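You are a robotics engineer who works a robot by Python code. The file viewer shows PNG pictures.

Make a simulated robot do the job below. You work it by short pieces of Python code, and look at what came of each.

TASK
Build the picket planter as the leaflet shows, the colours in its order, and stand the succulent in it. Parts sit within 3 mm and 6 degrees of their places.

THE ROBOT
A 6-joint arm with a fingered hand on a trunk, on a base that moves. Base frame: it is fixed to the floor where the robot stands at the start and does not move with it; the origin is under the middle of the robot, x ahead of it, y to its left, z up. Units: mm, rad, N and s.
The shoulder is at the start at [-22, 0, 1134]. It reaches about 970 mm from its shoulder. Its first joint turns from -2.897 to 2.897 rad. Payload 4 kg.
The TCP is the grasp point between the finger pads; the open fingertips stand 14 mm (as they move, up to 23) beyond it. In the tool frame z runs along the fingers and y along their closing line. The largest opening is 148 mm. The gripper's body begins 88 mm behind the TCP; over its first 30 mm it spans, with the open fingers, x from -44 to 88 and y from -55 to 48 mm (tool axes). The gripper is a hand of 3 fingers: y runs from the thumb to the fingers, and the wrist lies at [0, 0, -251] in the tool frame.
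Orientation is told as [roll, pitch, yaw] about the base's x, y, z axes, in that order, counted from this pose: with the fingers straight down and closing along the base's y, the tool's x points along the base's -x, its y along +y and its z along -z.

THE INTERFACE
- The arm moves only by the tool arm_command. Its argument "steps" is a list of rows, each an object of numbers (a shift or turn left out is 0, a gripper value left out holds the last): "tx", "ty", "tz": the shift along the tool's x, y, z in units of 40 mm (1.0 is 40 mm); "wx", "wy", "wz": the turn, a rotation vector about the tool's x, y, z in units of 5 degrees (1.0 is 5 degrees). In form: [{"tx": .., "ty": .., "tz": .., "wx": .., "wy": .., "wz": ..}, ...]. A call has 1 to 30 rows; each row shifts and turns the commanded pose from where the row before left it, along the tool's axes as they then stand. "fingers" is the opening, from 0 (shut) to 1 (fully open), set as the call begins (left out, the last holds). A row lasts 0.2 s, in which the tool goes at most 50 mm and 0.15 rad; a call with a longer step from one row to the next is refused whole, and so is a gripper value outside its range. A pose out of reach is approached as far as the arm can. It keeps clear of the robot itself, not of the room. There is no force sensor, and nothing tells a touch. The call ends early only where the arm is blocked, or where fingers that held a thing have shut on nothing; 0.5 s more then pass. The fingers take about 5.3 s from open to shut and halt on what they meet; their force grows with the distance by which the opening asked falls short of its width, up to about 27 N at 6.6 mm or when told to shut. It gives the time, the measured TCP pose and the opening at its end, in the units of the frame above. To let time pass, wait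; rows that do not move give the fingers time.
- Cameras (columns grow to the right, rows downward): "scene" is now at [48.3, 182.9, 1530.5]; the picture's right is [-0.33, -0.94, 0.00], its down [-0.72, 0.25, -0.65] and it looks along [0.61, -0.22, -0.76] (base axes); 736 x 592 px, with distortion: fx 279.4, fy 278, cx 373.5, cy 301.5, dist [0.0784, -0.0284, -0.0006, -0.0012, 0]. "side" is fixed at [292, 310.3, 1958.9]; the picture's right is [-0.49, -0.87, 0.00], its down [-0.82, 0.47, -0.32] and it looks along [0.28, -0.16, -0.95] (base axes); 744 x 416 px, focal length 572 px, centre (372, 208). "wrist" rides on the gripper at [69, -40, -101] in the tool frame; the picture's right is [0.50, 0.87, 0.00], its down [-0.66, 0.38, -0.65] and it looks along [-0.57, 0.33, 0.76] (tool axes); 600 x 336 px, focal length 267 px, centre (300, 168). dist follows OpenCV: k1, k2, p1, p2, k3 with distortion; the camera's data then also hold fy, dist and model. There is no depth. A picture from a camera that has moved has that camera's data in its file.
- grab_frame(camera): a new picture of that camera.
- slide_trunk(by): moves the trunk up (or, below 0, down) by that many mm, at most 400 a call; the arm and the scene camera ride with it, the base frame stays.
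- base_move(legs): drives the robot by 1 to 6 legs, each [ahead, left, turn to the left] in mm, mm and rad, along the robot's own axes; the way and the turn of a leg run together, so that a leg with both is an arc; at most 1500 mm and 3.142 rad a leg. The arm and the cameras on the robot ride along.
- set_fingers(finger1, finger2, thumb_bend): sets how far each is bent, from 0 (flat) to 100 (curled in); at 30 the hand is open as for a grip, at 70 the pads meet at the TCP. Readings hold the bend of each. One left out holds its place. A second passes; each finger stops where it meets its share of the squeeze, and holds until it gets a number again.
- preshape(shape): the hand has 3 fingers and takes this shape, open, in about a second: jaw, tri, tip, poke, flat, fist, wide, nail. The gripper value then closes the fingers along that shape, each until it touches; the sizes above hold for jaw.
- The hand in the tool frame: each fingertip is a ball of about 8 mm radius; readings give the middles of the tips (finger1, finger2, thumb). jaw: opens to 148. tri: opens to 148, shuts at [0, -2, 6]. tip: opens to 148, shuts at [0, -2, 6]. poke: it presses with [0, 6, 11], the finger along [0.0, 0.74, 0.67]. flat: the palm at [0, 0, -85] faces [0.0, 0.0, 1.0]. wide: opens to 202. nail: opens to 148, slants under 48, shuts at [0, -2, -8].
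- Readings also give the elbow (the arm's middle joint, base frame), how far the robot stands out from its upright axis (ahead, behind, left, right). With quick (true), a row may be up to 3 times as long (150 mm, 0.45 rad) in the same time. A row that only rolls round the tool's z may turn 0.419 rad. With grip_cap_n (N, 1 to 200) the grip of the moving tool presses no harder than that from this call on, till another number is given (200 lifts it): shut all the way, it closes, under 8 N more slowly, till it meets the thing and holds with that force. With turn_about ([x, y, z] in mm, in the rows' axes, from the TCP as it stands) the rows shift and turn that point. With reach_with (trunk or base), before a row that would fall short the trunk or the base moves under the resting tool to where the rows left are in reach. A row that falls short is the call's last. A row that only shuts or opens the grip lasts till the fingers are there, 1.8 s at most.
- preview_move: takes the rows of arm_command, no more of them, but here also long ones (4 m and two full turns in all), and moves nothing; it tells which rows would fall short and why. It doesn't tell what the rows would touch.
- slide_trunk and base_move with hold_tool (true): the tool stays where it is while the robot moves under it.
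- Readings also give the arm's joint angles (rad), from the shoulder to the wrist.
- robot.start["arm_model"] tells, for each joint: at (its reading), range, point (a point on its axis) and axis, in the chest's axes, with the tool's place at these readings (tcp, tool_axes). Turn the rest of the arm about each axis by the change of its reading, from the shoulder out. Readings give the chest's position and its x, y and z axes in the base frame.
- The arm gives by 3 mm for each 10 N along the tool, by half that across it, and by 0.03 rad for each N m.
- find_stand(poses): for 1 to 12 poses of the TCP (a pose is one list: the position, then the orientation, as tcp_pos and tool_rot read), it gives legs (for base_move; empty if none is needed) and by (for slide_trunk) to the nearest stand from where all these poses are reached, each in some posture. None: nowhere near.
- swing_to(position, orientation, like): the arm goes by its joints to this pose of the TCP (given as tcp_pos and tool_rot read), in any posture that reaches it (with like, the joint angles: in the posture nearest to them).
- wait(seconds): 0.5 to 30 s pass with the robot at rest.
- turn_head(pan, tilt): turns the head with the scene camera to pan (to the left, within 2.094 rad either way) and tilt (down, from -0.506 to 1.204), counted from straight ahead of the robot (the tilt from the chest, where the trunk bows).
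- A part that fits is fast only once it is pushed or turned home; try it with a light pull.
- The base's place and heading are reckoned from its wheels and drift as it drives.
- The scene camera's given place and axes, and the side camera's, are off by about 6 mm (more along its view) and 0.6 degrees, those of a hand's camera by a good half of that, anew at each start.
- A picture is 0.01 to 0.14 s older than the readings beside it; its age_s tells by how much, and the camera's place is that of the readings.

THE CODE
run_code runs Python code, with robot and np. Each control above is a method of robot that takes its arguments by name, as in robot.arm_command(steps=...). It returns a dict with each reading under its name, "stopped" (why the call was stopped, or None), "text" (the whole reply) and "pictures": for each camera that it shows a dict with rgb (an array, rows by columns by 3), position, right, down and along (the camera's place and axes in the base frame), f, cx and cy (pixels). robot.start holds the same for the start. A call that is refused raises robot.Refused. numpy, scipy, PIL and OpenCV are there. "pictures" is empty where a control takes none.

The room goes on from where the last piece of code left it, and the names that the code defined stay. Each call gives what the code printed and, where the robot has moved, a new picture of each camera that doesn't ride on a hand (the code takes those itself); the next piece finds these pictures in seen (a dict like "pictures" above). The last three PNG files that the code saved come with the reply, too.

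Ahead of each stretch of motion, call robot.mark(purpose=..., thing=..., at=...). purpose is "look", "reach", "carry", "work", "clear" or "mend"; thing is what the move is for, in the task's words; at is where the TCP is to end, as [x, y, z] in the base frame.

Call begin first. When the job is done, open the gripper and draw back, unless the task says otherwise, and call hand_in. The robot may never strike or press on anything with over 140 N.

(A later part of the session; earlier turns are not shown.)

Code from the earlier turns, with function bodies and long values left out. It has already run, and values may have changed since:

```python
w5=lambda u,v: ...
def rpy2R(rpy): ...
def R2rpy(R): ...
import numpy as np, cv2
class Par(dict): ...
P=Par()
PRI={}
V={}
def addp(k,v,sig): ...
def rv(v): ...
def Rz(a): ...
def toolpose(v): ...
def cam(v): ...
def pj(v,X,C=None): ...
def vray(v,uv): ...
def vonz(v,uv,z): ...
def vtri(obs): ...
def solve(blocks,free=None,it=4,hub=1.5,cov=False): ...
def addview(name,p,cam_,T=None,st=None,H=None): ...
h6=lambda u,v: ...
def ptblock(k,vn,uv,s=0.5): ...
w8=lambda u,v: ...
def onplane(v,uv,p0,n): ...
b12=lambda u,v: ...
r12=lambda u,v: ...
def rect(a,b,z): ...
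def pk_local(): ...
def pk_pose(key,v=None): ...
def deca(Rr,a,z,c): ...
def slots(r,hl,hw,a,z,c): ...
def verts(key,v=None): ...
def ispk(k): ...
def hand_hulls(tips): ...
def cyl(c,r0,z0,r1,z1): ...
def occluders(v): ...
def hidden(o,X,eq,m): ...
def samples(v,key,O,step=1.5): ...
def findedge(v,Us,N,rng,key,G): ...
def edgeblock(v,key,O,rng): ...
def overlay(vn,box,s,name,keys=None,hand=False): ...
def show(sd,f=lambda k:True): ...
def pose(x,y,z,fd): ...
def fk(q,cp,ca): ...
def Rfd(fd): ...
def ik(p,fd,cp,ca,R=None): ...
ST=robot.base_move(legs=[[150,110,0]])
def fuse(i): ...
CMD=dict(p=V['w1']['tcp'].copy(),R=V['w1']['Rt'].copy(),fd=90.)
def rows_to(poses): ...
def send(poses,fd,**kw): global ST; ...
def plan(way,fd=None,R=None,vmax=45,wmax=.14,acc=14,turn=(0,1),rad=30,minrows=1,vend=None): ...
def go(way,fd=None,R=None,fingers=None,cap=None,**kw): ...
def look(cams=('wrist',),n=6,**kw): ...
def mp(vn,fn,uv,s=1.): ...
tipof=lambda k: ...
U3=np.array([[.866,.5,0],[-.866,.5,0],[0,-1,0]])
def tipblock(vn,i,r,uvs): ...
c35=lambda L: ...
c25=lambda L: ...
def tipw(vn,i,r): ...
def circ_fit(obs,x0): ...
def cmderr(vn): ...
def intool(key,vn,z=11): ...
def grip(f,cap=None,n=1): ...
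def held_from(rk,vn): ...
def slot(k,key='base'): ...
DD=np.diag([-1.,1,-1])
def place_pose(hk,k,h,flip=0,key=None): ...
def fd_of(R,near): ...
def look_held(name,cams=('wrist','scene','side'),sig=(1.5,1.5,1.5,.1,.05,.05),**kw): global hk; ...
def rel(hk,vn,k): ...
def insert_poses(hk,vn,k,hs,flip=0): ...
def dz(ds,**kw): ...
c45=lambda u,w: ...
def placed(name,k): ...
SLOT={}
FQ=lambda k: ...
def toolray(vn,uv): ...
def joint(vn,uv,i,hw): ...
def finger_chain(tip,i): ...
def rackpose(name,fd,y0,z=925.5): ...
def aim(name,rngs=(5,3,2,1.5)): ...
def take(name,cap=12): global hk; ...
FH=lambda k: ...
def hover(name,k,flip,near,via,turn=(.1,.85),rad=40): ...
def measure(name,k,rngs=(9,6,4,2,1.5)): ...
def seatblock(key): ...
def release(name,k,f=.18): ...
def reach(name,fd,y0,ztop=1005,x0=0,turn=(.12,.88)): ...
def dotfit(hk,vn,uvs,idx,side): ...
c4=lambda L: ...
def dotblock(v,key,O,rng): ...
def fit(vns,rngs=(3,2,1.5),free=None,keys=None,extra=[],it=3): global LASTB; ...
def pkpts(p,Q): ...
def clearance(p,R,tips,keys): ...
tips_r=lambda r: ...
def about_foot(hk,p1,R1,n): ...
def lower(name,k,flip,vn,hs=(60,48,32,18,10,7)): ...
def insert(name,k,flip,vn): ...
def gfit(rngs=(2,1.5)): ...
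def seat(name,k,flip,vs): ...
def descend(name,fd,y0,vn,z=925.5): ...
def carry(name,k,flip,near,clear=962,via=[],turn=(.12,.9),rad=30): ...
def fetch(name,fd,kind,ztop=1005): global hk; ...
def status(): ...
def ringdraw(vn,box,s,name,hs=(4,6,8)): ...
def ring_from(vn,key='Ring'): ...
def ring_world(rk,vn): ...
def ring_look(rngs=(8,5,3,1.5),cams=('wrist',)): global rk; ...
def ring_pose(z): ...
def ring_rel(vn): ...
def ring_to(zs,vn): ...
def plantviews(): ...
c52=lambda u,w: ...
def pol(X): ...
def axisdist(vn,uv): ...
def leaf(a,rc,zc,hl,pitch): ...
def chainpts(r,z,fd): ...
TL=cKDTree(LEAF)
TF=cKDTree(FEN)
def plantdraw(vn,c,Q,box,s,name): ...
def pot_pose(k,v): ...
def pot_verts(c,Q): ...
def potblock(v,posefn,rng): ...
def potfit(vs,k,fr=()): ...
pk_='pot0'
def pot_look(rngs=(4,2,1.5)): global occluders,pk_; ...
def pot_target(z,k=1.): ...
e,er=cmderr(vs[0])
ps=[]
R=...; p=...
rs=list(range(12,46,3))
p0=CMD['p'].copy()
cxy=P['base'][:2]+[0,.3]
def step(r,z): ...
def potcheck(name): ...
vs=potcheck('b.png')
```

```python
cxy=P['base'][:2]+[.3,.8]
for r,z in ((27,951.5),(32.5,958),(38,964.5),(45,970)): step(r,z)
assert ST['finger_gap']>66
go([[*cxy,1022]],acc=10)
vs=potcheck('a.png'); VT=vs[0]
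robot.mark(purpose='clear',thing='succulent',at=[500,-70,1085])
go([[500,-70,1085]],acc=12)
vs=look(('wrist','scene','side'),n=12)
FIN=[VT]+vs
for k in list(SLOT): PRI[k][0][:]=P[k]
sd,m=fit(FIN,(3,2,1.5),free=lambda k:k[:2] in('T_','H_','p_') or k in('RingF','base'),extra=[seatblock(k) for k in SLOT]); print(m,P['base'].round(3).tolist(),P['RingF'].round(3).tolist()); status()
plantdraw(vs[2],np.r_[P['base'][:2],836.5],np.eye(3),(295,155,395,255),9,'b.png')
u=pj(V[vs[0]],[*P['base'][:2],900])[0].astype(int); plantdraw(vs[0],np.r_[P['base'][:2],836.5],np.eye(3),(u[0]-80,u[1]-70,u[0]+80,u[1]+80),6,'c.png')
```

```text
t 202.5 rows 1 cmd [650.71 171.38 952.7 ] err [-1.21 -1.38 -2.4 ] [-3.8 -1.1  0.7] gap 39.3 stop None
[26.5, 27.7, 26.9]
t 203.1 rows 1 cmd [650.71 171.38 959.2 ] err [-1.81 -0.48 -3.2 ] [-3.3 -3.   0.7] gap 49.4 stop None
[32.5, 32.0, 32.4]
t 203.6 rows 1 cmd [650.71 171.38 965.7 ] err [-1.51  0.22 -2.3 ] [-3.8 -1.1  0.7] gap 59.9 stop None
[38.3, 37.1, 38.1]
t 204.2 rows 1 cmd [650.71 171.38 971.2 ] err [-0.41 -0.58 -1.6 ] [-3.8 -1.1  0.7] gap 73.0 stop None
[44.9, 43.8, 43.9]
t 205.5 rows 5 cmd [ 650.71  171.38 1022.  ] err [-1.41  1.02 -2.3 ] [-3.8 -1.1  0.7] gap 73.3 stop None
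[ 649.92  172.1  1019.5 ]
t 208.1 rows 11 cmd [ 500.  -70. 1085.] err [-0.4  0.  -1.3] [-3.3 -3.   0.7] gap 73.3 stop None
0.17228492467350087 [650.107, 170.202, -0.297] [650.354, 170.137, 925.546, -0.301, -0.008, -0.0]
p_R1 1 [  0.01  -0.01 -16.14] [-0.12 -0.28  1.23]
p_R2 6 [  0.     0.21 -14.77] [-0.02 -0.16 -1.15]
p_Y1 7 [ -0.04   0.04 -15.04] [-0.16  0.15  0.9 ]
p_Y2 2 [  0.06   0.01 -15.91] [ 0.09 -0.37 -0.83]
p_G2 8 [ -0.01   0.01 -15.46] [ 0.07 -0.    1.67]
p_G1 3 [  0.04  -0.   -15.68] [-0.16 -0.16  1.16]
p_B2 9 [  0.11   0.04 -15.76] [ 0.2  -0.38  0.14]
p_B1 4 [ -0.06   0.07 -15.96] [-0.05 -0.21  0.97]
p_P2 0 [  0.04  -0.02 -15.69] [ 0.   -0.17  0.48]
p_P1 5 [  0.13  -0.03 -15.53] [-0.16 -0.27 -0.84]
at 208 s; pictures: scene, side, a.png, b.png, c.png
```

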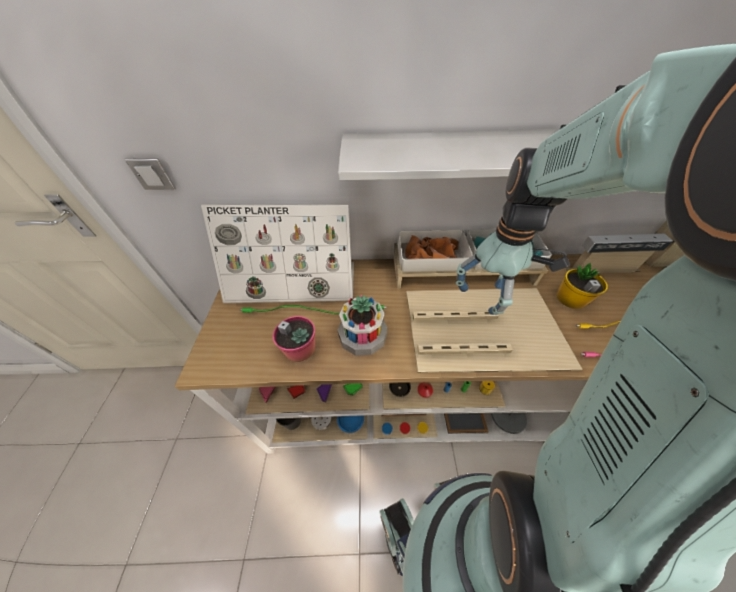

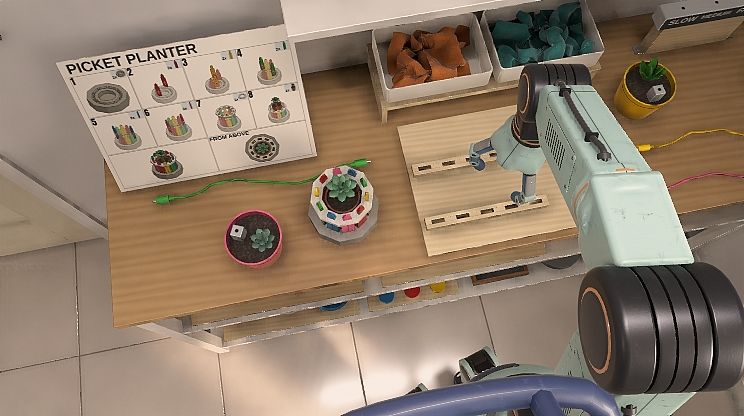

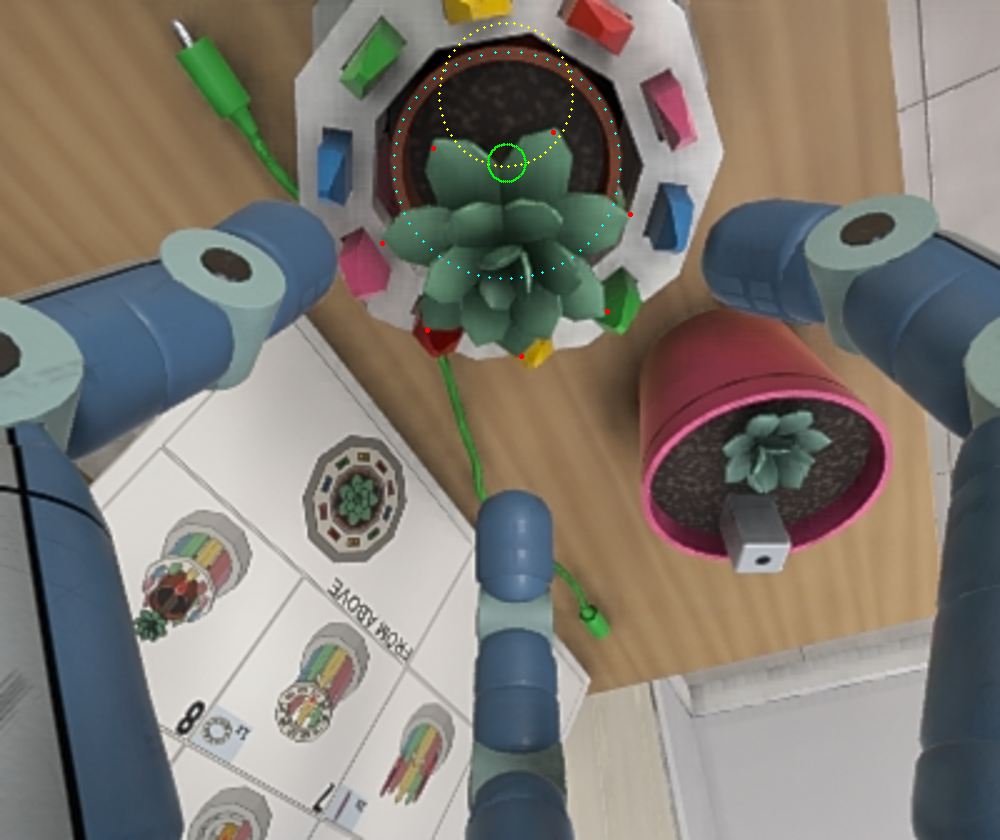

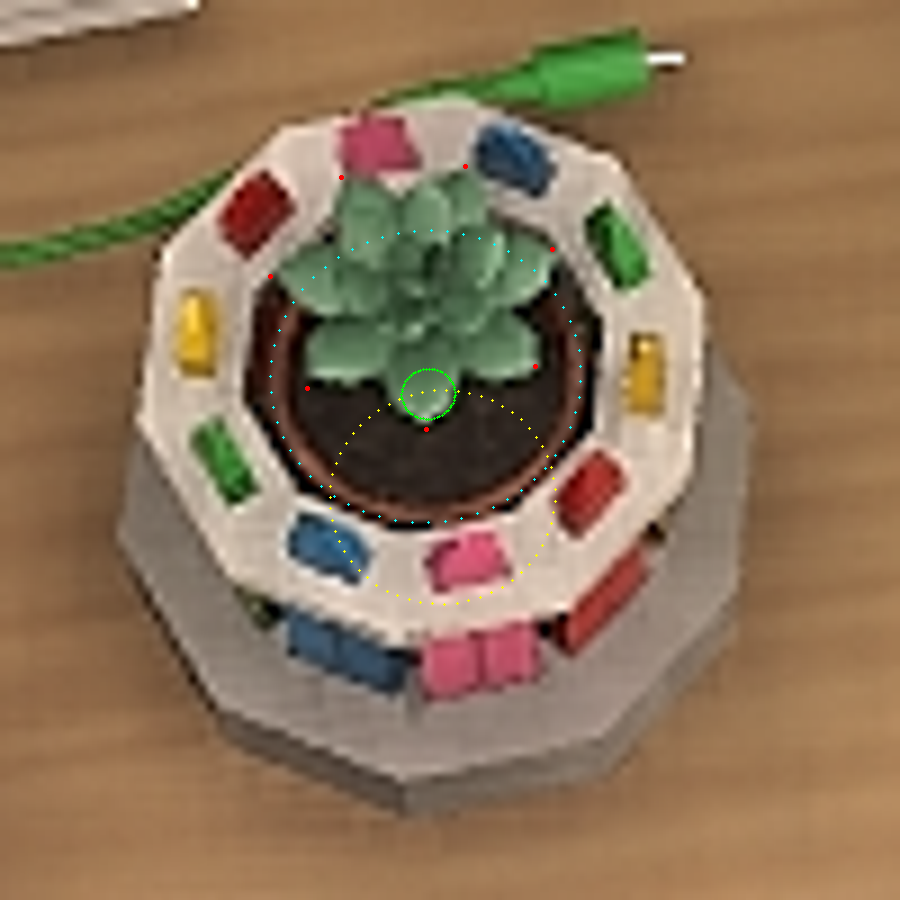

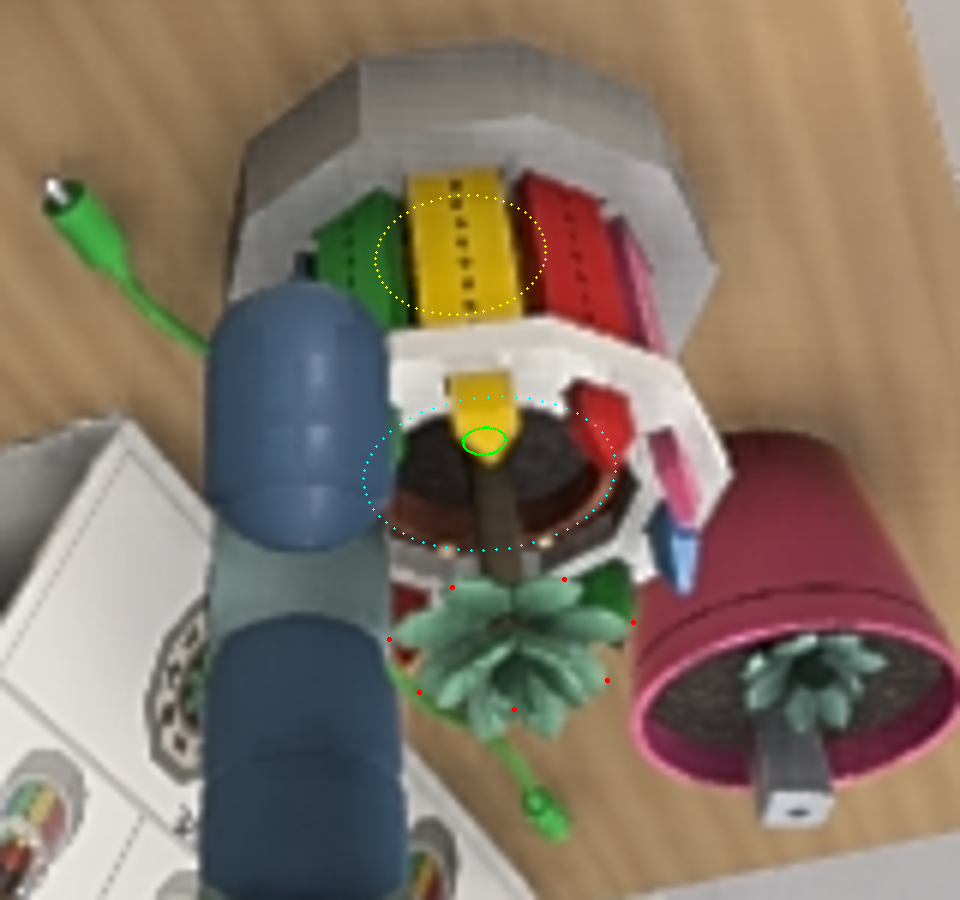

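Request:
hand_in()

```text
Handed in.
```

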